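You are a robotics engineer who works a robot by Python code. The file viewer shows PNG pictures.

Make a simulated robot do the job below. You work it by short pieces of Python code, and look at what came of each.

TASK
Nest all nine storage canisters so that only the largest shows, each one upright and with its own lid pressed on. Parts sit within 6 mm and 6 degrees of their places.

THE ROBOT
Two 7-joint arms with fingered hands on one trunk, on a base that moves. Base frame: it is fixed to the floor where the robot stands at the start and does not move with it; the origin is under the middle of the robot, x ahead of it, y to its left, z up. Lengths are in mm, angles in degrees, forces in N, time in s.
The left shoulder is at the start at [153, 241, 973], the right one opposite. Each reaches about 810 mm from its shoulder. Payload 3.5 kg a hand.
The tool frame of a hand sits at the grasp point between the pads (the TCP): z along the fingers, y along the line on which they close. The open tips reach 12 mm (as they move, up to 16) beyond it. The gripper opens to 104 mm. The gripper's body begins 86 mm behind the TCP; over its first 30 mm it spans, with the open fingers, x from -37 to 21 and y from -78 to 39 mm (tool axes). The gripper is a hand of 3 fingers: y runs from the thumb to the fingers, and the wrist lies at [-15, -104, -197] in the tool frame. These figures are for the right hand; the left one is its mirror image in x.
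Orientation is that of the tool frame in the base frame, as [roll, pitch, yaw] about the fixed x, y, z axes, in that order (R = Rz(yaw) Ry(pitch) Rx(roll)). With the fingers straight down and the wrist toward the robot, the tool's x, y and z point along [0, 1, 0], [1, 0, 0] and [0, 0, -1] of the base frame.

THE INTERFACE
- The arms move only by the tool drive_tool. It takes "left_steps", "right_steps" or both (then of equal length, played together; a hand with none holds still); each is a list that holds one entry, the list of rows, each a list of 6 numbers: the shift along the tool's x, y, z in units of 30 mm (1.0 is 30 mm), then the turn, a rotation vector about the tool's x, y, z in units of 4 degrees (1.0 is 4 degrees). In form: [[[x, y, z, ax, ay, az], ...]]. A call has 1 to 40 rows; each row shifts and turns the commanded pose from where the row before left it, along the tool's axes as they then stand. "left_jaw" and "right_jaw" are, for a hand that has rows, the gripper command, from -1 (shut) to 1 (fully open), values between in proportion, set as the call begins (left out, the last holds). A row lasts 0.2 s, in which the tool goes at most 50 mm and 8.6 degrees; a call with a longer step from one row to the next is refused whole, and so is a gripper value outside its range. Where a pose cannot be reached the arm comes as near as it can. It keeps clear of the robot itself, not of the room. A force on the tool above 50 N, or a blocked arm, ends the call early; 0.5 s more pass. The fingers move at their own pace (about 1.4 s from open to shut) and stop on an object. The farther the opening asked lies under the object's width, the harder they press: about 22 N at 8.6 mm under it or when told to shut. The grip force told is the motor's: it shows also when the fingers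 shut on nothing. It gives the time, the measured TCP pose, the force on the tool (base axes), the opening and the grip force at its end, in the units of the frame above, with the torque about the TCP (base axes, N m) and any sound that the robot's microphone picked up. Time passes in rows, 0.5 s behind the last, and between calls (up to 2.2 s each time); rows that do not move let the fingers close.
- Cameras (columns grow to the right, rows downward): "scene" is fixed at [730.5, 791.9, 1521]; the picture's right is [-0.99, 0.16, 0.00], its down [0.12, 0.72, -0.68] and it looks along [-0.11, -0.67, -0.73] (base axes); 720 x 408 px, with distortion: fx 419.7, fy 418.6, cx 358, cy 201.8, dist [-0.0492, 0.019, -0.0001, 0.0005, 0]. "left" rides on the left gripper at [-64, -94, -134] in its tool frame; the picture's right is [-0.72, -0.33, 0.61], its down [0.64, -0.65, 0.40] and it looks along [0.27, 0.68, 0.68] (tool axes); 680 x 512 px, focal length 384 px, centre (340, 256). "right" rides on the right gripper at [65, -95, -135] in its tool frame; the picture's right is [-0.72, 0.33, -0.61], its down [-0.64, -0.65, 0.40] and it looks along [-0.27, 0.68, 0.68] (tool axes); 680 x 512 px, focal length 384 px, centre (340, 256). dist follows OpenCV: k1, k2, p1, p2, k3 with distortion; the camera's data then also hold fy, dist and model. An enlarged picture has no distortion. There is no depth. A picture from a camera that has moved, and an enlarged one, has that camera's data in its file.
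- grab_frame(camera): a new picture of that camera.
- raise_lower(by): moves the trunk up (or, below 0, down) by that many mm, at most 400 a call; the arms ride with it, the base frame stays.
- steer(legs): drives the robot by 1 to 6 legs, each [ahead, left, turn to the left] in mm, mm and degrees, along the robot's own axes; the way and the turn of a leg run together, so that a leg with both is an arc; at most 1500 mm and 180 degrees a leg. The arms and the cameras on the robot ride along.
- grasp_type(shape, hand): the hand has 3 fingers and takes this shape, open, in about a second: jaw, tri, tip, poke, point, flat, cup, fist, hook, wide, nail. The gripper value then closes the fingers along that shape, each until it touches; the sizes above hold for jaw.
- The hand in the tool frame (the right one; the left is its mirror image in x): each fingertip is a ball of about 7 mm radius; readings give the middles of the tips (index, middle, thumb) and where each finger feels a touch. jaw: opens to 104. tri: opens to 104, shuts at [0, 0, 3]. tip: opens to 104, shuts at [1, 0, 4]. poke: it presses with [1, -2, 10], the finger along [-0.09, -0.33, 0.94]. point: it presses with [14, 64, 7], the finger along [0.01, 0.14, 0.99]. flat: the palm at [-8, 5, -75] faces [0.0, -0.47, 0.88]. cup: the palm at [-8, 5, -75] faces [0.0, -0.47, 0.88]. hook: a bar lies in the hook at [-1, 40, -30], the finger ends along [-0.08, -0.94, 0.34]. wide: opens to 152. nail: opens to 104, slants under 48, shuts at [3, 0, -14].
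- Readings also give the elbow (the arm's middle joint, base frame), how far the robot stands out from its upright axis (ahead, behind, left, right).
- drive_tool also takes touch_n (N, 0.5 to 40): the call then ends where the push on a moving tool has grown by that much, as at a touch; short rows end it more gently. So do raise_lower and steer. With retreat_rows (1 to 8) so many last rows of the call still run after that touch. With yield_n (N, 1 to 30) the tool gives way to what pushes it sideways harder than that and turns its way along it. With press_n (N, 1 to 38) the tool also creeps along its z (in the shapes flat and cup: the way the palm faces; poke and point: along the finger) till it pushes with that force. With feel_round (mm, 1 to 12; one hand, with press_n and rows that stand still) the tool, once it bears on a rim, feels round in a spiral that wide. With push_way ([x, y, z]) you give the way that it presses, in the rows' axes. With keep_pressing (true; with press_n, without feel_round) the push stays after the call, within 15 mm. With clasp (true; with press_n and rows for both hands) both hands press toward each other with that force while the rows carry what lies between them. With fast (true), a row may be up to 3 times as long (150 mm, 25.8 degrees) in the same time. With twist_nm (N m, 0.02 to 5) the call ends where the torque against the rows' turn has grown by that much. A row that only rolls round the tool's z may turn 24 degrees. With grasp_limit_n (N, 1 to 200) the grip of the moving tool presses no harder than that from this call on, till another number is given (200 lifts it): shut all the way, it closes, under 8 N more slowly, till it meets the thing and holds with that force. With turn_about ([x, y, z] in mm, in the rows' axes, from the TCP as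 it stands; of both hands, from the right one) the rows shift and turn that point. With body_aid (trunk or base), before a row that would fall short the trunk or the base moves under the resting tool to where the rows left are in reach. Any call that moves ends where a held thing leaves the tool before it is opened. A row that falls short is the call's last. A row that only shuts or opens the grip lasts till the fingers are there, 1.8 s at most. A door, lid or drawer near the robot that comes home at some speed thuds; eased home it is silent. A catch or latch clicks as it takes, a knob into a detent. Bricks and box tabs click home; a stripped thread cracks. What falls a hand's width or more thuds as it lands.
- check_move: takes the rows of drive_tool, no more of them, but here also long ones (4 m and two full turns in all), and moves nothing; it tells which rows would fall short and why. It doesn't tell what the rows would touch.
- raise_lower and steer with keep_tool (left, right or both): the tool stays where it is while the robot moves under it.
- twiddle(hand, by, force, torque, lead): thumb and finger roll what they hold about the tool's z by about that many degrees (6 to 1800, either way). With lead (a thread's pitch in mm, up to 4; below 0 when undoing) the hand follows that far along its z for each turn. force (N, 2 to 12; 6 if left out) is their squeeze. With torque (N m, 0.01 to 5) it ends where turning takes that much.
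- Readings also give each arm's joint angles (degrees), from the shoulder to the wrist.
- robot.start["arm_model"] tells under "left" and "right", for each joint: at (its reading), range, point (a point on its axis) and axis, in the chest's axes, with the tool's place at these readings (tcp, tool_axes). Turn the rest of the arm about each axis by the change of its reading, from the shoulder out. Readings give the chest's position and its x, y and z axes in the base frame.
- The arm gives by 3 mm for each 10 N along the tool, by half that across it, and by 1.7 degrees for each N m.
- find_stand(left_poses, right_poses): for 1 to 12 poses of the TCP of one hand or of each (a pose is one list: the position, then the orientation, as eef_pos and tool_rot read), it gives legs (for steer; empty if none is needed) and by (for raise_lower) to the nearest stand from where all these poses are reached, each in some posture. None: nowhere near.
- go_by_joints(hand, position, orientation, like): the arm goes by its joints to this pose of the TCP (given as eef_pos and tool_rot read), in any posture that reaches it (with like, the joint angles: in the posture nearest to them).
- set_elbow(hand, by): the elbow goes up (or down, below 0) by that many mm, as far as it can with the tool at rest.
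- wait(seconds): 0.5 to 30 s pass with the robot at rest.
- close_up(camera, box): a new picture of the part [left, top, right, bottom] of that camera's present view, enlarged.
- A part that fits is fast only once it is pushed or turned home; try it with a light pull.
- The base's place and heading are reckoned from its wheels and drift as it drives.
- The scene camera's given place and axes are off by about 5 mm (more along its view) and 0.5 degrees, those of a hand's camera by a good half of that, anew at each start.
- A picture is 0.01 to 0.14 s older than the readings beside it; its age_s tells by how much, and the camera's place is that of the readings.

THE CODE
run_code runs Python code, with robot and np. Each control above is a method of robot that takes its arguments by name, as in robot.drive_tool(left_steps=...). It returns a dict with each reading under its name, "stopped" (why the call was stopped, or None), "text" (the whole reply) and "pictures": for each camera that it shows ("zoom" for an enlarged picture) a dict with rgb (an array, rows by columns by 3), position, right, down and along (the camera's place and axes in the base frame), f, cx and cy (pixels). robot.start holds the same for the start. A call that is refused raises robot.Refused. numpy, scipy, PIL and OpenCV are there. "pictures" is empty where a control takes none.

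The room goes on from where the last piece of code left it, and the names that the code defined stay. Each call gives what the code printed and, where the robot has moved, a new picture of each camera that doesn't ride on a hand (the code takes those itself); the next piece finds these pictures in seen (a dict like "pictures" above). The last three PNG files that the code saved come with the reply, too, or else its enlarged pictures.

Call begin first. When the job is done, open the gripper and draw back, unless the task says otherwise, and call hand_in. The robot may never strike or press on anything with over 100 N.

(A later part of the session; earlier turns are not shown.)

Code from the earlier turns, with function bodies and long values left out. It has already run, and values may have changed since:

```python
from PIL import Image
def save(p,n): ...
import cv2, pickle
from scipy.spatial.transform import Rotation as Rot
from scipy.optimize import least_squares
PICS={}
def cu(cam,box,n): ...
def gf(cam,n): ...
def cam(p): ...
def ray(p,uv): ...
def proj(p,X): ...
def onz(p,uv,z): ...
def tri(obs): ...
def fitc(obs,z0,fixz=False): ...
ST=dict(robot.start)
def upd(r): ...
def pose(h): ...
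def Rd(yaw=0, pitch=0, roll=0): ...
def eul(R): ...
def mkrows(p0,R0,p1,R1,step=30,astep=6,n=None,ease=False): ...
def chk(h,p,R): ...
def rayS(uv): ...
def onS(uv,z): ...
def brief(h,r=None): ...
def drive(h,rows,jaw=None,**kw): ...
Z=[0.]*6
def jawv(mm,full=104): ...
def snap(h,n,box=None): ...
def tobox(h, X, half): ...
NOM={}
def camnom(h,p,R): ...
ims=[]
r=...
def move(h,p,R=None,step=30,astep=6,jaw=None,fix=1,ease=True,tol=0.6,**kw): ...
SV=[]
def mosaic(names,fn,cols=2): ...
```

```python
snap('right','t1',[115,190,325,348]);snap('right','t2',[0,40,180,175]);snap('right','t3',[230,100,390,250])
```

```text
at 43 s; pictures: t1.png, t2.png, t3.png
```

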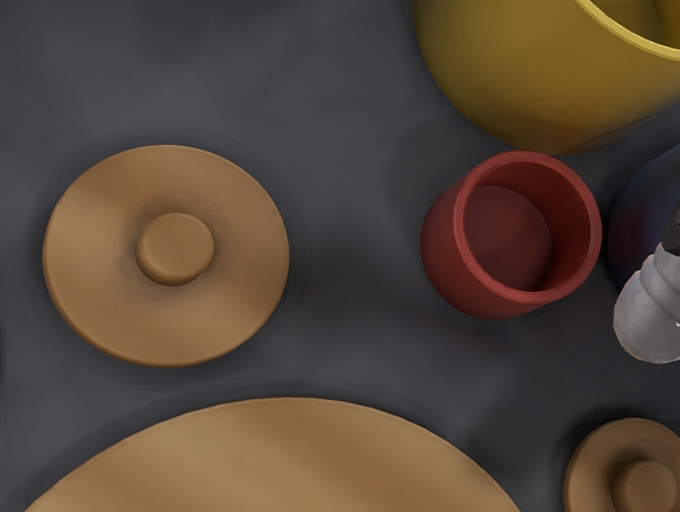

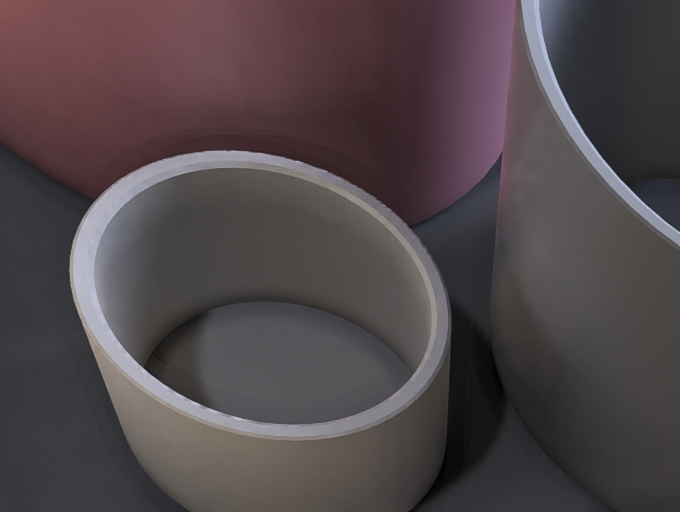

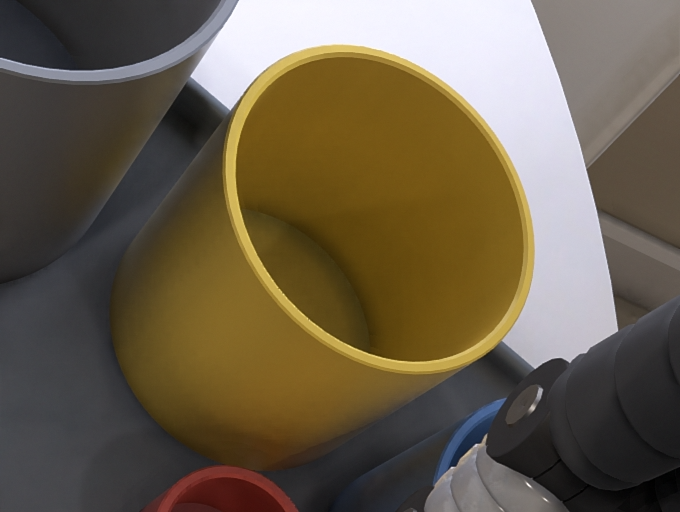

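```python
from scipy.ndimage import map_coordinates,gaussian_filter,gaussian_filter1d
CAL={'left':np.zeros(6),'right':np.zeros(6)}
def camc(p,cal=None):
    if isinstance(p,str):p=PICS[p]
    o,R=cam(p);h=p.get('hand')
    if h is None:return o,R
    c=CAL[h] if cal is None else cal
    return o+R.T@c[:3],Rot.from_rotvec(np.radians(c[3:])).as_matrix()@R
def projc(p,X,cal=None):
    if isinstance(p,str):p=PICS[p]
    o,R=camc(p,cal);c=(np.atleast_2d(X)-o)@R.T
    return np.c_[p['cx']+p['f']*c[:,0]/c[:,2],p['cy']+p['f']*c[:,1]/c[:,2]]
def raysc(p,uv,cal=None):
    if isinstance(p,str):p=PICS[p]
    o,R=camc(p,cal);uv=np.atleast_2d(np.array(uv,float))
    return o,np.c_[(uv[:,0]-p['cx'])/p['f'],(uv[:,1]-p['cy'])/p['f'],np.ones(len(uv))]@R
def onzc(p,uv,z,cal=None):
    o,d=raysc(p,uv,cal);return o+d*((z-o[2])/d[:,2])[:,None]
def tric(obs):
    A=np.zeros((3,3));b=np.zeros(3);rs=[]
    for p,uv in obs:
        o,d=raysc(p,uv);d=d[0]/np.linalg.norm(d[0]);rs.append((o,d));M=np.eye(3)-np.outer(d,d);A+=M;b+=M@o
    X=np.linalg.solve(A,b);return X,np.array([np.linalg.norm(np.cross(X-o,d)) for o,d in rs])
def basis(tilt):
    return Rot.from_rotvec(np.radians([tilt[0],tilt[1],0])).as_matrix()
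def circ(q,n=90):
    a=np.linspace(0,2*np.pi,n,endpoint=False);P=np.c_[np.cos(a),np.sin(a),0*a]*q[3]
    if len(q)>4:P=P@basis(q[4:6]).T
    return P+np.array(q[:3])
HANDPOLY=np.array([(680,205),(560,180),(470,155),(435,170),(360,205),(335,240),(300,280),(302,305),(325,310),(330,345),(285,345),(274,375),(290,400),(375,425),(430,400),(490,365),(520,430),(600,495),(640,512),(680,512)],np.float32)
def fullpx(p,uv):
    return np.c_[340+(uv[:,0]-p['cx'])*383.7/p['f'],256+(uv[:,1]-p['cy'])*383.7/p['f']]
def inhand(p,uv):
    if p.get('hand') is None:return np.zeros(len(uv),bool)
    f=fullpx(p,uv)
    if p['hand']=='left':f[:,0]=680-f[:,0]
    return np.array([cv2.pointPolygonTest(HANDPOLY,(float(a),float(b)),True)>-2 for a,b in f])
def edges(name,q,kind,w=4.,n=90):
    # w: search half width in mm
    p=PICS[name];im=np.asarray(p['rgb'],float);H,W=im.shape[:2]
    X=circ(q,n);uv=projc(p,X);o,R=camc(p)
    dep=(X-o)@R[2]
    if dep.min()<20:return np.zeros((0,2))
    t=np.roll(uv,-1,0)-np.roll(uv,1,0);nr=np.c_[t[:,1],-t[:,0]];nr/=np.linalg.norm(nr,axis=1)[:,None]
    if np.mean(np.sum(nr*(uv-uv.mean(0)),1))<0:nr=-nr
    sc=p['f']/dep.mean();wp=max(2.,w*sc);s=np.arange(-wp-3,wp+3.01,0.25)
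    if kind=='lid':ch=im[...,0]-im[...,2]
    else:ch=im.max(2)
    ch=gaussian_filter(ch,0.6);out=[];m=inhand(p,uv)
    for i in range(n):
        if m[i]:continue
        P=uv[i]+s[:,None]*nr[i]
        if P.min()<2 or P[:,0].max()>W-3 or P[:,1].max()>H-3:continue
        tt=np.array([-nr[i,1],nr[i,0]])
        v=np.mean([map_coordinates(ch,[P[:,1]-0.5+k*tt[1],P[:,0]-0.5+k*tt[0]],order=1) for k in(-1,0,1)],0)
        g=gaussian_filter1d(v,2,order=1)*4
        if kind=='lid':g=-g
        elif kind=='abs':g=abs(g)
        g=np.where(abs(s)<=wp,g,0);j=np.argmax(g)
        if kind=='rim':
            # innermost strong rise
            pk=[k for k in range(1,len(g)-1) if g[k]>=g[k-1] and g[k]>g[k+1] and g[k]>max(3,0.35*g[j])]
            if pk:j=pk[0]
        if g[j]>2.5 and abs(s[j])<wp-0.3:out.append(P[j])
    return np.array(out).reshape(-1,2)
def cres(name,uv,q,cal=None):
    # residual in mm at the thing, across the line of sight
    o,d=raysc(name,uv,cal);c=np.array(q[:3]);nz=basis(q[4:6])[:,2] if len(q)>4 else np.array([0,0,1.])
    P=o+d*(((c-o)@nz)/(d@nz))[:,None];v=P-c;rr=np.linalg.norm(v,axis=1);u=v/rr[:,None]
    dn=d/np.linalg.norm(d,axis=1)[:,None];tg=np.cross(nz,u);m=np.cross(tg,dn);m/=np.linalg.norm(m,axis=1)[:,None]
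    return (rr-q[3])*abs(np.sum(m*u,1))
def overlay(name,qs,pts=None,up=1):
    im=np.asarray(PICS[name]['rgb']).astype('uint8').copy()
    if up>1:im=cv2.resize(im,None,fx=up,fy=up,interpolation=cv2.INTER_CUBIC)
    o,R=camc(name)
    for q in qs:
        X=circ(q,60)
        if ((X-o)@R[2]).min()<20:continue
        for u in projc(name,X)*up:
            if abs(u).max()<5000:cv2.circle(im,(int((u[0]-.5)*16),int((u[1]-.5)*16)),14,(0,255,0),-1,cv2.LINE_AA,4)
    if pts is not None:
        for u in pts*up:cv2.circle(im,(int((u[0]-.5)*16),int((u[1]-.5)*16)),10,(255,0,255),-1,cv2.LINE_AA,4)
    return im
KN={'A':[('Ra0',(260,296)),('Ra1',(195,294)),('Ra3',(266,449)),('Ra4',(204,411))],'B':[('Ra0',(131,208)),('Ra1',(93,152)),('Ra2',(82,359)),('Ra3',(198,295))],
'small':[('Ra0',(231,205)),('Ra1',(213,196)),('Ra2',(197,277)),('Ra3',(298,330)),('Ra4',(169,266))],'tiny':[('Ra1',(294,297)),('Ra3',(360,446)),('Ra4',(315,341))],'C':[('Ra0',(64,97)),('Ra1',(90,46)),('Ra3',(212,175))]}
for k,o in KN.items():print(k,*tric(o))
RC={'red':[('Ra0',(297,207)),('Ra1',(285,224)),('Ra2',(268,240)),('Ra4',(278,260))],'white':[('Ra0',(179,104)),('Ra1',(198,83)),('Ra2',(71,181)),('Ra3',(302,219)),('Ra4',(69,117))],'yellow':[('Ra0',(325,141)),('Ra1',(340,166)),('Ra2',(276,152)),('Ra4',(320,161))],'grey':[('Ra0',(267,75)),('Ra1',(295,84)),('Ra2',(175,97)),('Ra4',(210,60))]}
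for k,o in RC.items():print(k,*tric(o))
```

```text
A [ 746.64 -129.99  749.7 ] [0.64 0.69 1.04 0.96]
B [733.51  17.49 750.03] [0.96 0.99 2.83 2.46]
small [816.08 -45.53 749.59] [1.06 0.94 3.22 2.08 1.96]
tiny [ 837.99 -175.58  749.62] [0.4  0.94 0.61]
C [778.56 126.62 755.38] [0.55 0.62 1.15]
red [ 869.8  -104.07  764.12] [1.36 2.06 3.14 1.34]
white [844.51  59.91 784.43] [1.37 1.26 3.34 3.28 1.06]
yellow [933.18 -77.01 818.  ] [0.99 0.71 1.57 2.17]
grey [918.35  18.78 834.68] [2.02 1.76 1.9  3.15]
at 43 s; pictures: none, as the robot has not moved
```

```python
C={'LA':[746.6,-130,741,72.5],'LB':[733.5,17.5,741,66],'Lsmall':[816,-45.5,741,27],'Ltiny':[838,-175.6,741,20.5],'LC':[780,127,742,46],
'red':[869.8,-104,764,17.5],'white':[844.5,60,783,24],'yellow':[933,-77,818,37],'grey':[918.3,18.8,835,43.5],'blue':[912,-156,800,30.5],'pink':[903,131,852,50]}
C={k:np.array(v,float) for k,v in C.items()}
def kind(k):return 'lid' if k[0]=='L' else 'rim'
def bundle(h,views,keys,w,calfree=True,perview=True,fs=0.3):
    E=[(v,k,edges(v,C[k],kind(k),w)) for v in views for k in keys];E=[e for e in E if len(e[2])>=15]
    keys=[k for k in keys if any(e[1]==k for e in E)]
    x0=np.r_[CAL[h],np.concatenate([C[k] for k in keys]),np.zeros(6*len(views))];nk=6+4*len(keys)
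    def f(x):
        r=[]
        for v,k,uv in E:
            i=keys.index(k);j=views.index(v)
            r.append(cres(v,uv,x[6+4*i:10+4*i],x[:6]+x[nk+6*j:nk+6*j+6])/0.5)
        return np.concatenate(r)
    def g(x):
        r=f(x);r=np.sign(r)*np.sqrt(2*fs**2/0.25*np.log1p(r**2*0.25/fs**2/2))*0.6
        pv=x[nk:].reshape(-1,6)/np.array([.3,.3,.3,.06,.06,.06])
        pr=(x[:6]/np.array([3,3,3,.3,.3,.3])) if calfree else (x[:6]-CAL[h])*1e3
        return np.r_[r,pr,pv.ravel(),(x[6:nk]-x0[6:nk])/20]
    s=least_squares(g,x0);x=s.x;CAL[h]=x[:6].copy()
    for i,k in enumerate(keys):C[k]=x[6+4*i:10+4*i].copy()
    print('cal',x[:6],'med',np.median(abs(f(x)))*.5);return E,x[nk:].reshape(-1,6)
keys=list(C)
for w in(5,3,1.5):E,pv=bundle('right',SV,keys,w)
print(pv)
for k in keys:print(k,C[k])
mosaic([overlay(v,[C[k] for k in keys]) for v in SV[1:]],'m.png')
```

```text
cal [ 6.12 -0.28  1.31  0.3   0.44  0.42] med 0.13759369587793968
cal [ 5.91 -0.24  1.15  0.28  0.41  0.43] med 0.13993988692391576
cal [ 6.31 -0.37  1.02  0.3   0.43  0.41] med 0.13385970782835735
[[-0.   -0.31 -0.39 -0.1  -0.01 -0.07]
 [-0.08 -0.16  0.05  0.01  0.04  0.04]
 [-0.06  0.43  0.31  0.07 -0.01  0.07]
 [ 0.14  0.23 -0.1   0.04 -0.   -0.02]
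 [ 0.07 -0.19  0.15 -0.   -0.01  0.  ]]
LA [ 747.44 -133.9   746.26   71.85]
LB [732.44  12.88 746.11  65.38]
Lsmall [815.11 -48.85 745.34  26.69]
Ltiny [ 838.73 -178.92  745.34   20.26]
LC [779.89 124.38 745.81  46.16]
red [ 869.36 -108.69  766.9    16.58]
white [845.23  55.39 784.77  23.16]
yellow [933.77 -81.78 820.96  36.22]
grey [918.98  12.78 839.02  42.9 ]
blue [ 911.35 -161.15  803.02   29.33]
pink [904.24 121.17 857.17  49.03]
at 43 s; pictures: m.png
```

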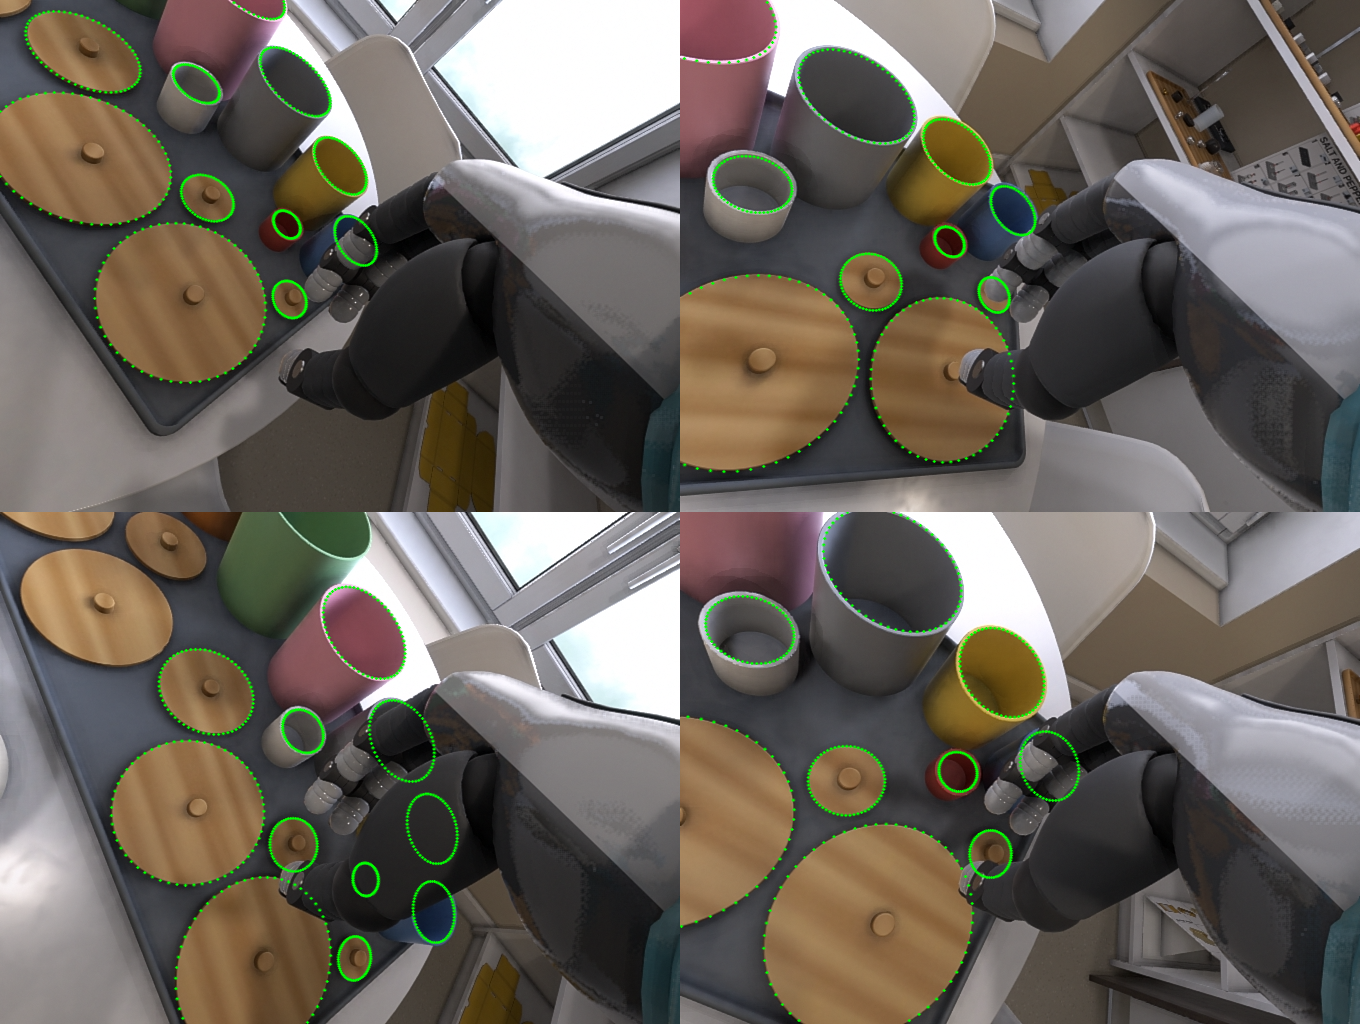

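```python
for i,(p,y,pi,ro) in enumerate([((790,-130,880),-50,0,0),((800,-200,850),55,0,0),((800,-150,880),10,-10,20),((780,-120,880),10,0,-20),((790,-170,830),15,0,0)]):
    c=chk('right',p,Rd(y,pi,ro))['text']
    if not c.startswith('every'):print(i,c[:200]);continue
    move('right',p,Rd(y,pi,ro));brief('right');snap('right',f'Rb{i}');SV.append(f'Rb{i}')
for w in(4,2,1.5):E,pv=bundle('right',SV,keys,w)
print(pv)
for k in keys:print(k,C[k])
mosaic([overlay(v,[C[k] for k in keys]) for v in SV[5:9]],'m.png')
p,R=pose('right');snap('right','t1',tobox('right',p,80))
im=np.asarray(PICS['t1']['rgb']).astype('uint8').copy()
for t in ST['right_fingertips']:
    X=p+R@np.array(t)
    for cal,col in((np.zeros(6),(255,0,0)),(None,(0,255,0))):
        u=projc('t1',X,cal)[0];o,Rc=camc('t1',cal);cv2.circle(im,(int(u[0]),int(u[1])),int(7*PICS['t1']['f']/((X-o)@Rc[2])),col,1)
Image.fromarray(im).save('t1.png')
```

```text
right pos [ 791.5 -131.9  881. ] rot [-179.8    0.    40.3] F [0.2, 0.2, -0.4] T [0.03, -0.01, 0.01] open 26.6 gf 0.2 elb [545.7, -283.9, 1047.9] stopped None
right pos [ 799.1 -200.8  849.7] rot [-179.6    0.1  145.1] F [0.8, 0.2, 0.7] T [0.01, 0.02, 0.02] open 26.6 gf 0.1 elb [493.2, -384.3, 991.5] stopped None
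right pos [ 798.9 -150.4  880.9] rot [-169.7  -19.3   96.5] F [0.4, -0.4, 0.8] T [-0.01, -0.03, 0.0] open 26.6 gf 0.0 elb [499.2, -369.2, 1020.5] stopped None
right pos [ 781.4 -120.7  880.7] rot [-180.    19.8   99.7] F [0.1, -0.7, 0.1] T [0.03, -0.01, -0.01] open 26.6 gf 0.1 elb [515.9, -321.2, 1068.6] stopped None
right pos [ 789.8 -170.2  830.1] rot [180.    0.2 104.9] F [-0.4, -0.5, -0.2] T [0.01, -0.01, 0.0] open 26.6 gf 0.2 elb [478.7, -392.1, 1015.6] stopped None
cal [4.91 0.84 2.92 0.21 0.38 0.49] med 0.1427143180012871
cal [4.94 0.88 2.82 0.2  0.38 0.46] med 0.13176844052940564
cal [5.01 0.89 2.78 0.2  0.37 0.45] med 0.1323668795325722
[[-0.1  -0.39 -0.12 -0.11  0.02 -0.09]
 [-0.27 -0.42  0.22 -0.03  0.09  0.01]
 [-0.08  0.51  0.2   0.08  0.01  0.06]
 [ 0.04  0.13 -0.22  0.05  0.01 -0.01]
 [-0.03 -0.3  -0.08 -0.02  0.03 -0.01]
 [ 0.16  0.31  0.24  0.03 -0.03  0.09]
 [ 0.23  0.35 -0.36  0.02 -0.07 -0.03]
 [ 0.08 -0.63  0.35 -0.07 -0.04  0.02]
 [ 0.06  0.1  -0.08 -0.   -0.01 -0.03]
 [-0.04  0.37 -0.13  0.06  0.01  0.01]]
LA [ 747.25 -133.5   745.54   71.5 ]
LB [732.13  12.61 745.39  65.11]
Lsmall [814.4  -48.73 745.04  26.51]
Ltiny [ 838.14 -178.28  744.83   20.25]
LC [778.98 123.49 745.72  45.87]
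red [ 868.4  -108.16  766.48   16.62]
white [844.25  55.01 784.08  23.07]
yellow [932.62 -81.49 819.92  36.09]
grey [917.73  12.75 838.    42.75]
blue [ 910.21 -160.32  802.55   29.38]
pink [903.08 120.76 856.01  48.88]
at 60 s; pictures: scene, Rb4.png, m.png, t1.png
```

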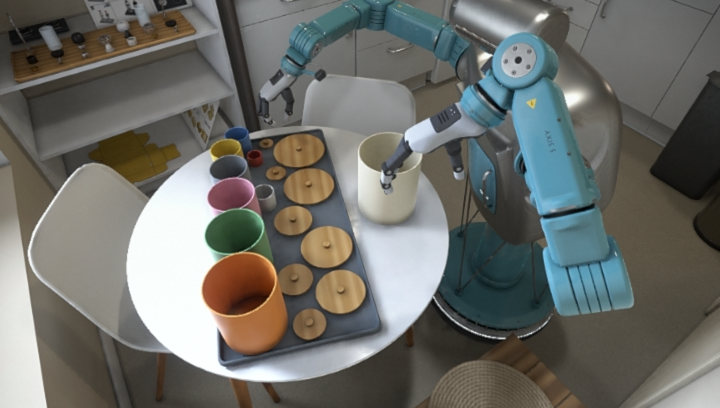

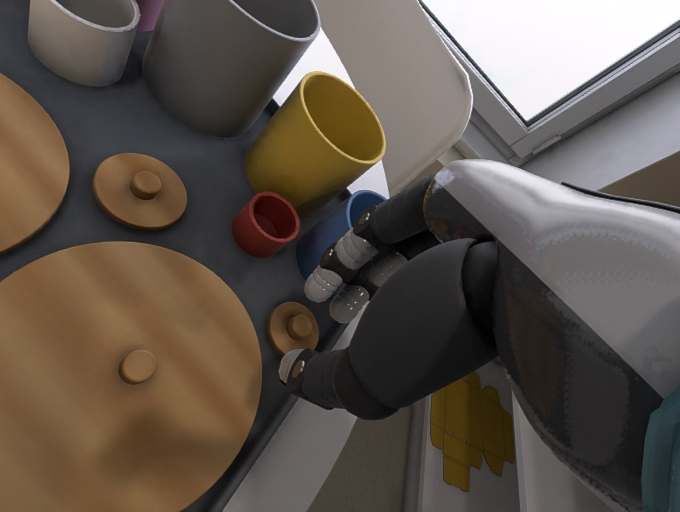

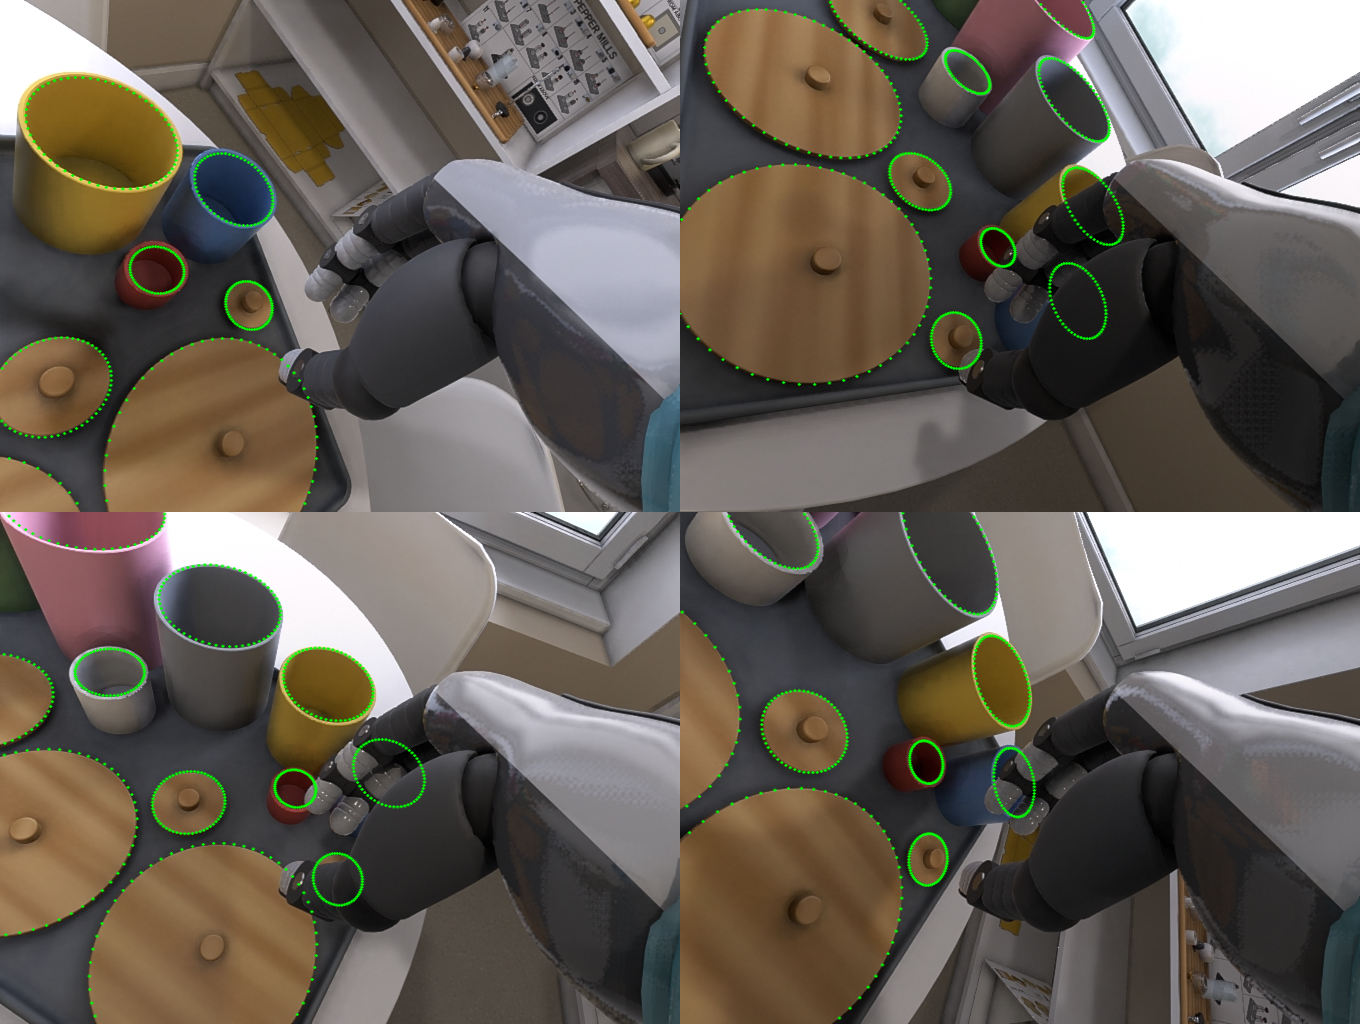

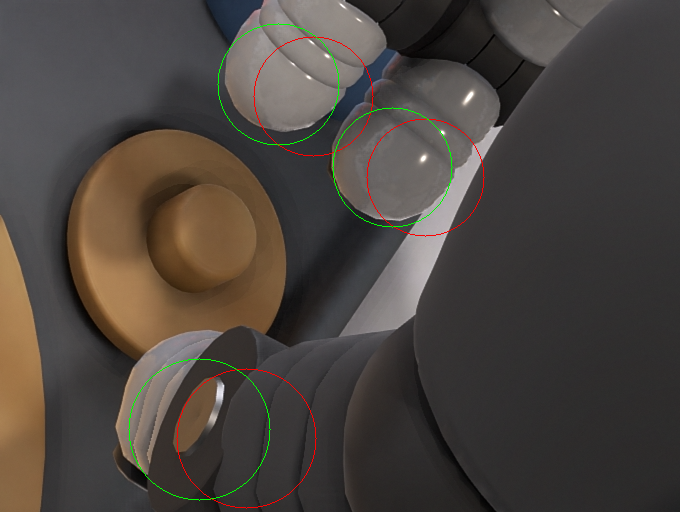

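```python
for k,o in KN.items():print(k,*tric(o))
X=onzc('t1',[(208,232),(160,240),(256,238),(207,184)],755);print(X)
def grasp_pos(kn,R,off=(0,1.5,0)):
    return np.array(kn)-R@np.array(off)
R=Rd(10)
tg=grasp_pos([C['Ltiny'][0],C['Ltiny'][1],775],R)
move('right',tg,R,fix=0);brief('right');print(tg)
for i in range(4):
    p0,R0=pose('right');drive('right',mkrows(p0,R0,tg,R,n=1)+[Z]*2);brief('right')
print(ST['text'])
p,R=pose('right');snap('right','t1',tobox('right',p+[0,0,-15],100))
```

```text
A [ 748.43 -134.36  749.32] [1.75 1.05 1.07 0.38]
B [733.92  13.06 749.14] [1.06 0.52 0.64 0.59]
small [816.61 -49.63 748.66] [1.57 1.2  1.64 1.94 1.69]
tiny [ 839.49 -178.82  750.82] [0.31 0.78 0.54]
C [781.29 124.99 749.93] [0.96 0.51 0.54]
[[ 837.18 -176.73  755.  ]
 [ 829.24 -172.22  755.  ]
 [ 843.79 -183.04  755.  ]
 [ 842.78 -171.14  755.  ]]
right pos [ 836.5 -178.6  775.6] rot [-179.4    0.   100. ] F [0.2, 0.4, -0.1] T [-0.03, -0.04, -0.01] open 26.6 gf 0.1 elb [506.5, -369.4, 992.0] stopped None
[ 836.67 -178.54  775.  ]
right pos [ 835.8 -177.2  775.9] rot [179.6   0.   99.9] F [1.1, 0.5, 0.0] T [-0.02, 0.0, -0.02] open 26.6 gf 0.2 elb [505.6, -369.1, 993.5] stopped None
right pos [ 837.  -180.1  773.7] rot [-179.8   -0.1   99.9] F [-0.2, -0.1, 0.0] T [-0.02, -0.03, 0.0] open 26.6 gf 0.1 elb [503.4, -369.1, 991.8] stopped None
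right pos [ 837.9 -177.5  774. ] rot [179.6   0.  100.5] F [0.5, -0.6, -0.6] T [0.01, -0.04, -0.01] open 26.6 gf 0.1 elb [503.8, -365.7, 992.5] stopped None
right pos [ 836.8 -179.2  774.9] rot [-179.9    0.    99.9] F [-0.1, -0.3, 0.1] T [0.0, -0.03, 0.0] open 26.6 gf 0.0 elb [503.5, -369.1, 992.0] stopped None
t: 64.1
left_eef_pos: [551.6, 344.0, 1058.4]
left_tool_rot: [-179.9, -0.1, 90.1]
left_contact_force: [0.1, 0.2, -1.3]
left_mean force: [-0.46, -0.03, -0.76]
left_ft_torque: [0.0, -0.04, 0.0]
left_opening: 103.5
left_gripper_force: 0.0
left_shape: jaw
left_fingertips: [[-6.1, 58.2, 2.3], [11.6, 59.0, 4.1], [0.3, -59.1, 2.3]]
left_joint angles: [141.1, 62.6, -55.6, 120.0, 101.2, -115.4, 58.8]
left_elbow: [398.2, 557.8, 1065.0]
right_eef_pos: [836.8, -179.2, 774.9]
right_tool_rot: [-179.9, 0.0, 99.9]
right_contact_force: [-0.1, -0.3, 0.1]
right_mean force: [0.45, 0.52, -0.06]
right_ft_torque: [0.0, -0.03, 0.0]
right_opening: 26.6
right_gripper_force: 0.0
right_shape: tri
right_fingertips: [[9.2, 19.4, 4.2], [-7.9, 20.5, 3.7], [0.3, -20.6, 2.7]]
right_joint angles: [118.2, 43.8, -99.6, 84.3, 73.3, -54.2, 38.0]
right_elbow: [503.5, -369.1, 992.0]
right joints allow a turn about the tool's z of: [100.0, -70.0]
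trunk travel left (down, up): [-75.0, 679.0]
robot x, y, heading: [117.3, 60.9, 0.3]
stands out: [781.0, 240.0, 571.0, 498.0]
chest position: [248.4, 59.7, 979.0]
chest axes: [[0.9274, 0.0015, -0.3739], [-0.0016, 1.0, 0.0], [0.3739, 0.0006, 0.9275]]
at 64 s; pictures: scene, t1.png
```

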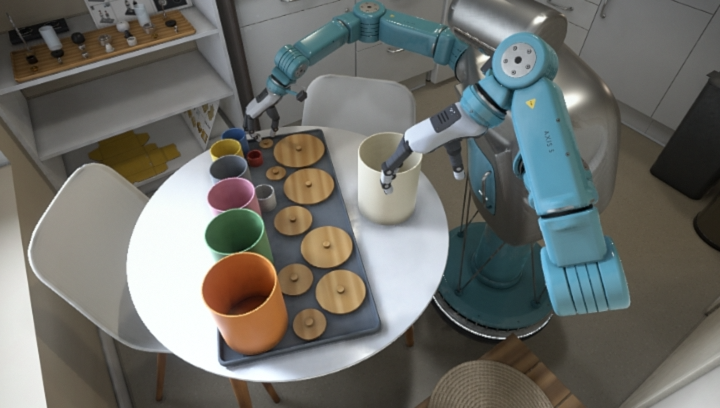

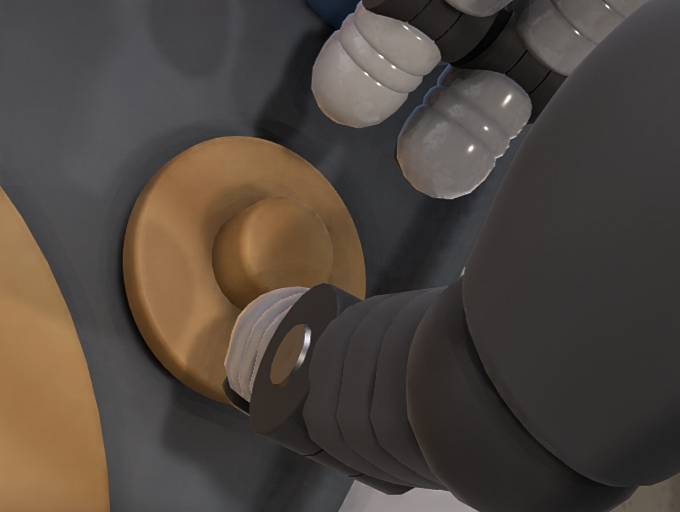

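```python
def fitone(name,q,kd,free,ws=(3,1.5,1.),n=120,prior=None,cal=None):
    q=np.array(q,float);free=list(free)
    for w in ws:
        uv=edges(name,q,kd,w,n)
        if len(uv)<10:print('few edges',len(uv));return q,uv,9
        def f(x):
            qq=q.copy();qq[free]=x;r=cres(name,uv,qq)
            return r if prior is None else np.r_[r,prior(qq)]
        s=least_squares(f,q[free],loss='cauchy',f_scale=0.2);q[free]=s.x
    return q,uv,np.median(abs(s.fun))
q,uv,e=fitone('t1',C['Ltiny'],'lid',[0,1]);print(q,len(uv),e)
ims=[]
for zt in(752,754,756,758):
    ims.append(overlay('t1',[[q[0],q[1],746,8],[q[0],q[1],zt,8],[q[0],q[1],746,20]])[100:420,90:410])
ims=[cv2.resize(i,None,fx=2,fy=2,interpolation=cv2.INTER_CUBIC) for i in ims]
mosaic(ims,'m.png')
snap('right','t2',[20,20,200,200])
```

```text
[ 838.73 -178.72  744.83   20.25] 83 0.2487350478157573
at 64 s; pictures: m.png, t2.png
```

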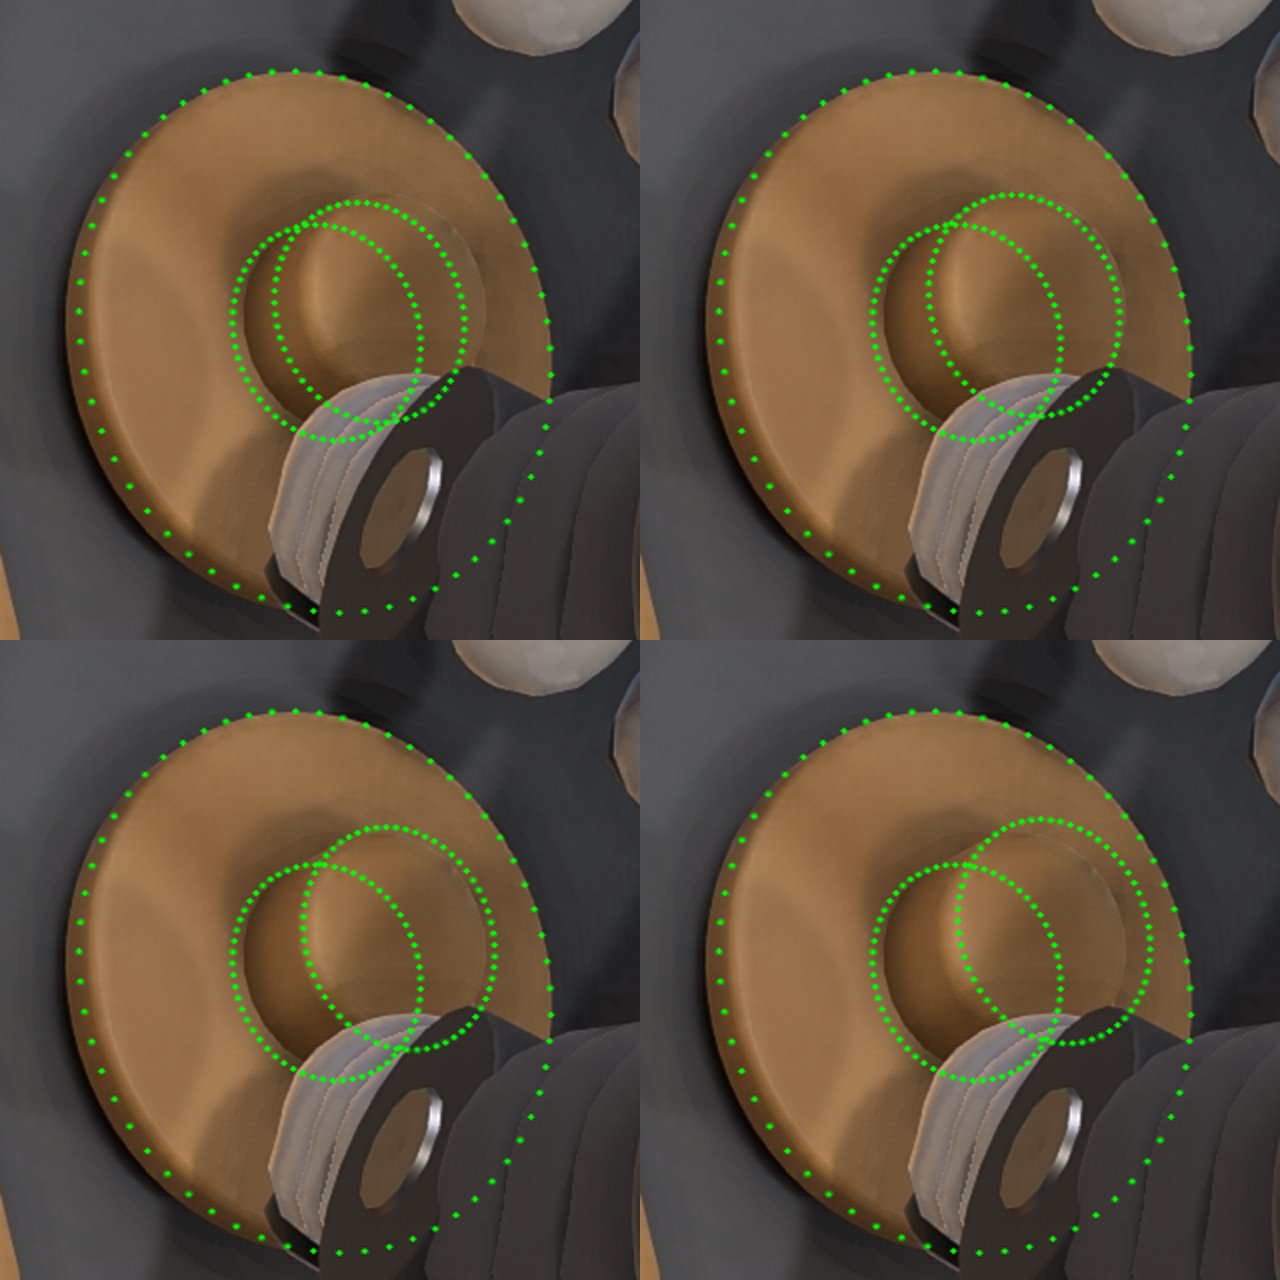

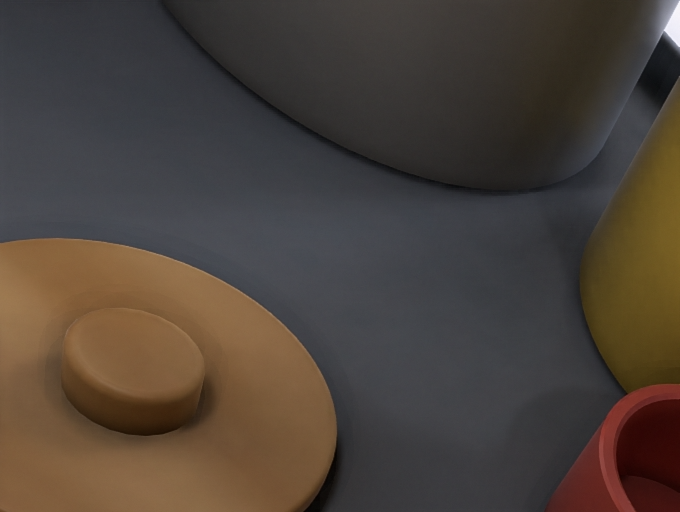

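```python
def move(h,p,R=None,step=30,astep=6,jaw=None,fix=1,ease=True,tol=1.2,**kw):
    p=np.array(p,float);p0,R0=pose(h)
    if R is None:R=R0
    rows=mkrows(p0,R0,p,R,step,astep,ease=ease)
    for i in range(0,len(rows),39):
        r=drive(h,rows[i:i+39]+([Z] if i+39>=len(rows) else []),jaw,**kw)
        if r['stopped']:print('STOPPED',r['stopped']);brief(h);return r
    for _ in range(fix):
        p0,R0=pose(h);e=np.linalg.norm(p-p0);rv=Rot.from_matrix(R0.T@R).as_rotvec();a=np.degrees(np.linalg.norm(rv))
        if e>8 or a>4:print('FAR OFF',e,a,r['text'][:400]);break
        if e>tol or a>0.7:r=drive(h,mkrows(p0,R0,p0+0.6*(p-p0),R0@Rot.from_rotvec(rv*.6).as_matrix(),n=1)+[Z])
    return r
def shift(h,d,n=None,step=5,tail=1,**kw):
    p0,R0=pose(h);return drive(h,mkrows(p0,R0,p0+np.array(d,float),R0,step=step,n=n)+[Z]*tail,**kw)
def show(h,r):
    skip=('trunk','robot x','stands','chest',('left' if h=='right' else 'right'))
    print('\n'.join(l for l in r['text'].split('\n') if not l.startswith(skip) and not any(s in l for s in('joint angles','elbow','allow a turn','_shape'))))
def look(h,n,dz=-10,half=100):
    p,R=pose(h);return snap(h,n,tobox(h,p+[0,0,dz],half))
drive('right',[Z]*3,jawv(19));print(ST['right_fingertips'])
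R=Rd(10,1)
move('right',grasp_pos([838.7,-178.7,761.5],R,(0,1.2,0)),R,step=5);brief('right')
look('right','t1')
r=drive('right',[Z]*10,press_n=3);show('right',r)
look('right','t2')
```

```text
[[8.1, 16.0, 3.8], [-8.7, 15.9, 3.7], [-0.1, -17.4, 2.4]]
right pos [ 836.7 -178.1  762.5] rot [179.1   0.2 100. ] F [0.5, -0.6, -0.3] T [-0.02, 0.02, 0.03] open 18.6 gf 0.1 elb [507.2, -370.2, 984.7] stopped None
t: 70.3
right_eef_pos: [837.1, -178.6, 757.5]
right_tool_rot: [178.9, 0.2, 100.0]
right_contact_force: [-1.3, 0.1, 4.0]
right_mean force: [-0.24, -0.31, 1.56]
right_ft_torque: [0.02, -0.02, -0.01]
right_opening: 19.0
right_gripper_force: 0.1
right_fingertips: [[9.1, 15.8, 3.9], [-8.7, 15.9, 3.7], [0.3, -18.6, 3.1]]
right_touch: [[7.3, 17.5, 11.9], [-13.0, 14.7, 11.9], -]
at 70 s; pictures: scene, t1.png, t2.png
```

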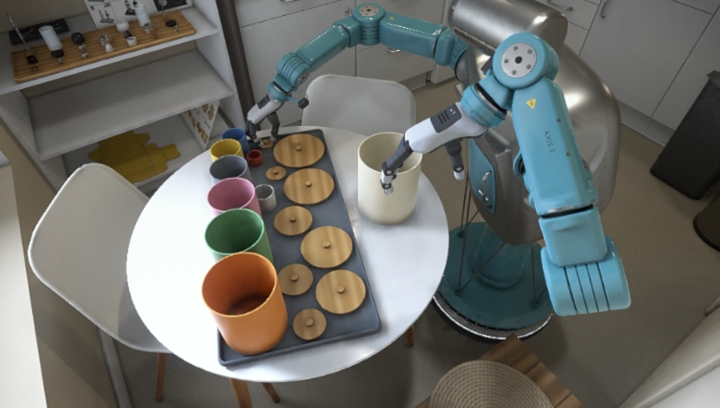

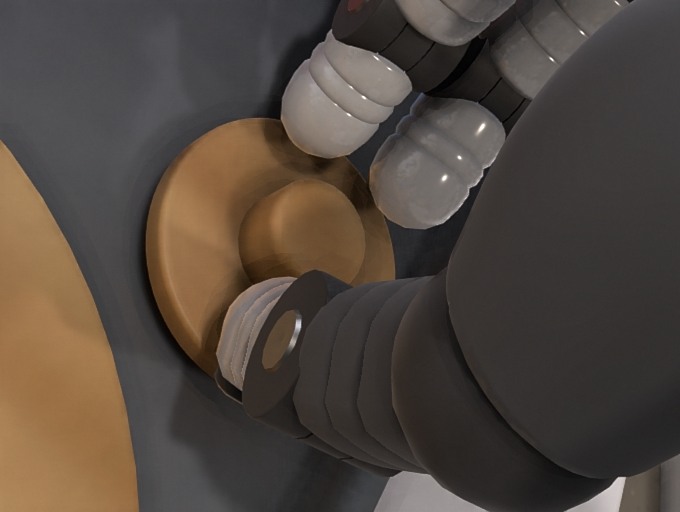

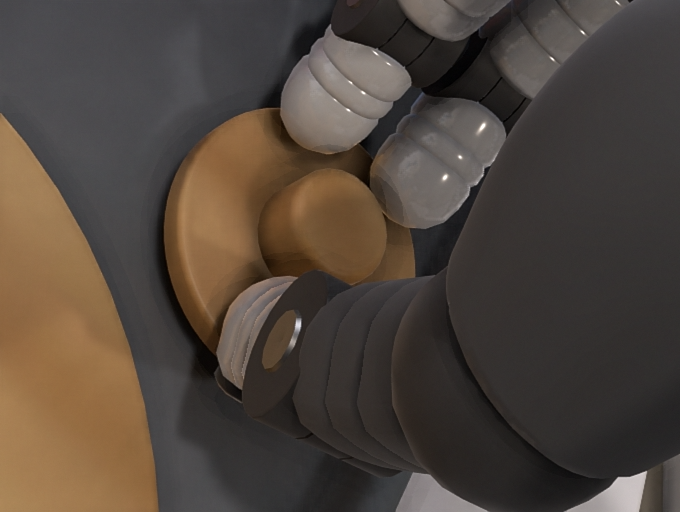

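```python
r=drive('right',[Z]*6,-1,press_n=3,grasp_limit_n=12);show('right',r)
look('right','t1')
r=shift('right',[0,0,20],step=4,tail=3);show('right',r)
look('right','t2')
```

```text
t: 72.0
right_eef_pos: [837.8, -179.5, 757.3]
right_tool_rot: [179.0, 0.2, 99.9]
right_contact_force: [0.0, -0.8, 2.7]
right_mean force: [-0.02, -0.06, 3.56]
right_ft_torque: [0.0, 0.04, 0.01]
right_opening: 7.1
right_gripper_force: 11.3
right_fingertips: [[8.7, 6.9, 3.8], [-8.0, 8.1, 3.8], [0.2, -15.6, 3.1]]
right_touch: [[4.6, 3.8, 5.6], [-6.0, 4.5, 4.0], [1.7, -12.3, 6.1]]
t: 73.8
right_eef_pos: [838.2, -179.8, 775.3]
right_tool_rot: [179.1, 0.2, 99.9]
right_contact_force: [-0.6, -0.5, -0.8]
right_mean force: [0.23, -0.08, -0.21]
right_ft_torque: [-0.01, -0.01, -0.01]
right_opening: 6.4
right_gripper_force: 12.1
right_fingertips: [[8.8, 5.6, 4.0], [-8.1, 8.7, 3.3], [0.2, -15.6, 3.1]]
right_touch: [[4.1, 2.7, 4.4], [-4.8, 3.6, 5.1], [0.3, -9.3, 3.8]]
at 74 s; pictures: scene, t1.png, t2.png
```

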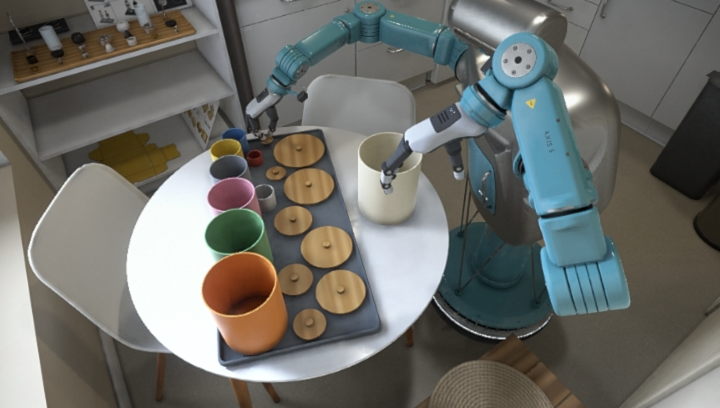

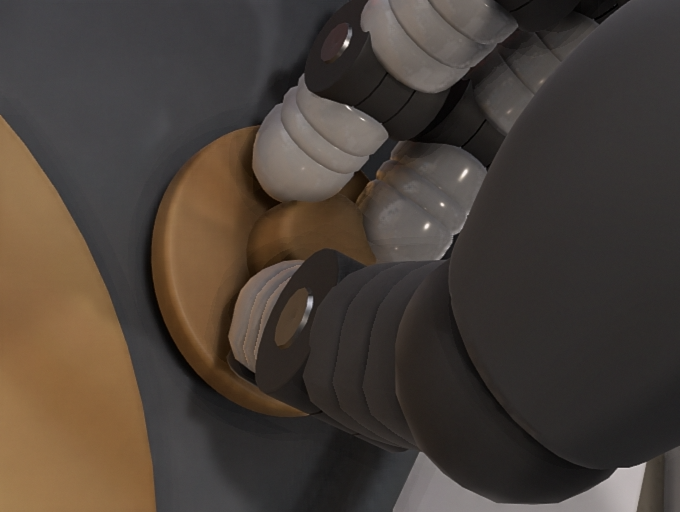

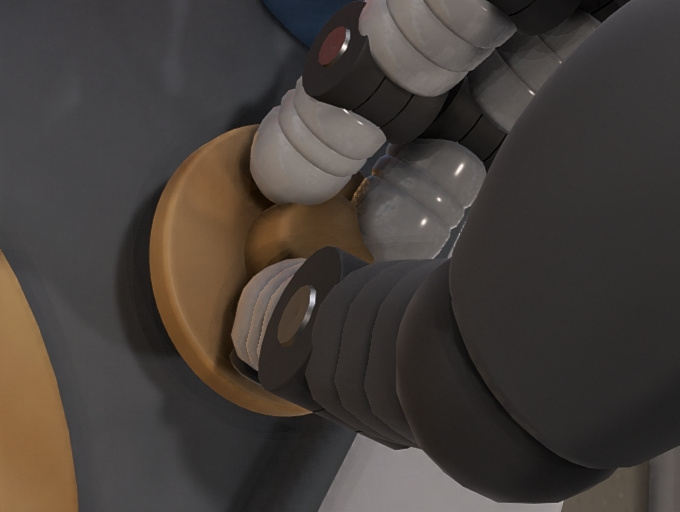

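```python
_edges=edges;_cres=cres
HS=[1.3]
def edges_sil(name,q,w=4.,n=90,mask=True):
    p=PICS[name];im=np.asarray(p['rgb'],float);H,W=im.shape[:2]
    X=circ(q,n);o,R=camc(p);dep=(X-o)@R[2]
    if dep.min()<20:return np.zeros((0,2))
    nz=basis(q[4:6])[:,2] if len(q)>4 else np.array([0,0,1.])
    near=np.sum((X-np.array(q[:3]))*((o-X)-np.outer((o-X)@nz,nz)),1)>0
    X=X+np.where(near,-HS[0],HS[0])[:,None]*nz
    uv=projc(p,X);u0=projc(p,circ(q,n))
    t=np.roll(u0,-1,0)-np.roll(u0,1,0);nr=np.c_[t[:,1],-t[:,0]];nr/=np.linalg.norm(nr,axis=1)[:,None]
    if np.mean(np.sum(nr*(uv-uv.mean(0)),1))<0:nr=-nr
    sc=p['f']/dep.mean();wp=max(2.,w*sc);s=np.arange(-wp-4,wp+4.01,0.25)
    L=np.log(gaussian_filter(im,(0.6,0.6,0))+15);m=inhand(p,uv) if mask else np.zeros(n,bool);out=[]
    for i in range(n):
        if m[i]:continue
        P=uv[i]+s[:,None]*nr[i]
        if P.min()<2 or P[:,0].max()>W-3 or P[:,1].max()>H-3:continue
        tt=np.array([-nr[i,1],nr[i,0]])
        v=np.array([np.mean([map_coordinates(L[...,c],[P[:,1]-0.5+k*tt[1],P[:,0]-0.5+k*tt[0]],order=1) for k in(-1,0,1)],0) for c in range(3)])
        g=gaussian_filter1d(v,2.5,order=1,axis=1)*4;gm=g.mean(0)
        gg=np.sqrt(((g-gm)**2).sum(0)+0.25*gm**2)
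        gg=np.where(abs(s)<=wp,gg,0);j=np.argmax(gg)
        ins=v[:,max(0,j-14):max(1,j-6)].mean(1)
        wood=0.3<ins[0]-ins[2]<1.25 and 0.1<ins[0]-ins[1]<0.55
        if wood and gg[j]>0.025 and abs(s[j])<wp-0.3:out.append(P[j])
    return np.array(out).reshape(-1,2)
def cres_sil(name,uv,q,cal=None):
    nz=basis(q[4:6])[:,2] if len(q)>4 else np.array([0,0,1.])
    a=np.array(q,float);b=a.copy();a[:3]+=nz*HS[0];b[:3]-=nz*HS[0]
    return np.minimum(_cres(name,uv,a,cal),_cres(name,uv,b,cal))
def edges(name,q,kd,w=4.,n=90):
    return edges_sil(name,q,w,n) if kd=='lid' else _edges(name,q,kd,w,n)
def res(name,uv,q,kd,cal=None):
    return cres_sil(name,uv,q,cal) if kd=='lid' else _cres(name,uv,q,cal)
def bundle(h,views,keys,w,calfree=True,fs=0.3,vis=None,wp=20):
    E=[(v,k,edges(v,C[k],kind(k),w)) for v in views for k in keys if vis is None or vis(v,k)];E=[e for e in E if len(e[2])>=15]
    keys=[k for k in keys if any(e[1]==k for e in E)]
    x0=np.r_[CAL[h],np.concatenate([C[k] for k in keys]),np.zeros(6*len(views))];nk=6+4*len(keys)
    def f(x):
        r=[]
        for v,k,uv in E:
            i=keys.index(k);j=views.index(v)
            r.append(res(v,uv,x[6+4*i:10+4*i],kind(k),x[:6]+x[nk+6*j:nk+6*j+6])/0.5)
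        return np.concatenate(r)
    def g(x):
        r=f(x);r=np.sign(r)*np.sqrt(2*fs**2/0.25*np.log1p(r**2*0.25/fs**2/2))*0.6
        pv=x[nk:].reshape(-1,6)/np.array([.4,.4,.4,.08,.08,.08])
        pr=(x[:6]/np.array([3,3,3,.3,.3,.3])) if calfree else (x[:6]-CAL[h])*1e3
        return np.r_[r,pr,pv.ravel(),(x[6:nk]-x0[6:nk])/wp]
    s=least_squares(g,x0,max_nfev=30);x=s.x;CAL[h]=x[:6].copy()
    for i,k in enumerate(keys):C[k]=x[6+4*i:10+4*i].copy()
    print('cal',x[:6],'med',np.median(abs(f(x)))*.5);return E,x[nk:].reshape(-1,6)
def fitone(name,q,kd,free,ws=(3,1.5,1.),n=120,prior=None):
    q=np.array(q,float);free=list(free)
    for w in ws:
        uv=edges(name,q,kd,w,n)
        if len(uv)<10:print('few edges',len(uv));return q,uv,9
        def f(x):
            qq=q.copy();qq[free]=x;r=res(name,uv,qq,kd)
            return r if prior is None else np.r_[r,prior(qq)]
        s=least_squares(f,q[free],loss='cauchy',f_scale=0.2);q[free]=s.x
    return q,uv,np.median(abs(s.fun))
for hs in(0.8,1.3,1.8):
    HS[0]=hs;E,pv=bundle('right',SV,keys,2.5);print(hs,[C[k][2:] for k in keys[:5]])
```

```text
cal [4.86 1.01 2.84 0.16 0.35 0.33] med 0.13110482393881395
0.8 [array([745.36,  71.4 ]), array([745.9 ,  64.95]), array([745.23,  26.54]), array([744.6,  20.3]), array([746.8,  45.6])]
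cal [4.8  1.07 2.79 0.16 0.34 0.34] med 0.12142616384554865
1.3 [array([744.98,  71.34]), array([745.29,  64.96]), array([744.79,  26.46]), array([744.49,  20.11]), array([745.78,  45.71])]
cal [4.68 1.14 2.64 0.14 0.3  0.33] med 0.11558356381323927
1.8 [array([744.57,  71.3 ]), array([744.92,  64.92]), array([744.6 ,  26.34]), array([744.45,  19.91]), array([745.35,  45.63])]
at 74 s; pictures: none, as the robot has not moved
```

```python
HS[0]=1.75
E,pv=bundle('right',SV,keys,1.5)
for k in keys:print(k,C[k])
RL={k:19.9+6.43*i for i,k in enumerate(['red','white','blue','yellow','grey','pink','green','orange','cream'])}
def intool(name,X):
    p,R=PICS[name]['tool'];return R.T@(np.array(X[:3])-p)
p,R=PICS['t1']['tool'];c=p+R@[0,-3,13.5]
q,uv,e=fitone('t1',[c[0],c[1],744.6,19.9,0,0],'lid',[0,1],ws=(4,2,1));print(q,len(uv),e,intool('t1',q))
q1,uv,e=fitone('t1',q,'lid',[0,1,2,4,5]);print(q1,len(uv),e,intool('t1',q1))
p,R=PICS['t2']['tool'];c=p+R@intool('t1',q)
q2,uv2,e=fitone('t2',[*c,19.9,0,0],'lid',[0,1,2,4,5]);print(q2,len(uv2),e,intool('t2',q2))
q3,uv3,e=fitone('t2',[*c,19.9,0,0],'lid',[0,1]);print(q3,len(uv3),e,intool('t2',q3))
mosaic([overlay('t1',[q],uv),overlay('t2',[q2],uv2)],'m.png')
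p,R=pose('right');uvs=proj(dict(PICS['S0']),p)[0];cu('scene',[uvs[0]-60,uvs[1]-34,uvs[0]+60,uvs[1]+34],'s1')
```

```text
cal [4.88 1.05 2.64 0.16 0.31 0.33] med 0.10744127972855895
LA [ 747.48 -133.21  744.72   71.33]
LB [732.46  12.76 744.9   64.97]
Lsmall [814.6  -48.69 744.66  26.36]
Ltiny [ 838.18 -178.15  744.57   19.94]
LC [779.69 123.7  744.94  45.74]
red [ 868.47 -108.18  766.88   16.63]
white [844.46  54.89 784.72  23.06]
yellow [932.61 -81.66 820.45  36.08]
grey [917.84  12.54 838.6   42.79]
blue [ 910.09 -160.4   802.99   29.36]
pink [903.26 120.45 856.69  48.9 ]
[ 835.82 -179.91  744.6    19.9     0.      0.  ] 39 0.020772487428725648 [-0.02 -2.25 12.66]
[ 835.97 -179.97  744.46   19.9    -1.31    0.46] 39 0.009486488498118575 [-0.1  -2.11 12.81]
[ 836.6  -180.38  761.15   19.9     0.89   -0.34] 40 0.00476309335897636 [-0.25 -1.9  14.12]
[ 835.72 -180.19  762.6    19.9     0.      0.  ] 40 0.009347645256622211 [ 0.09 -2.71 12.66]
at 74 s; pictures: m.png, s1.png
```

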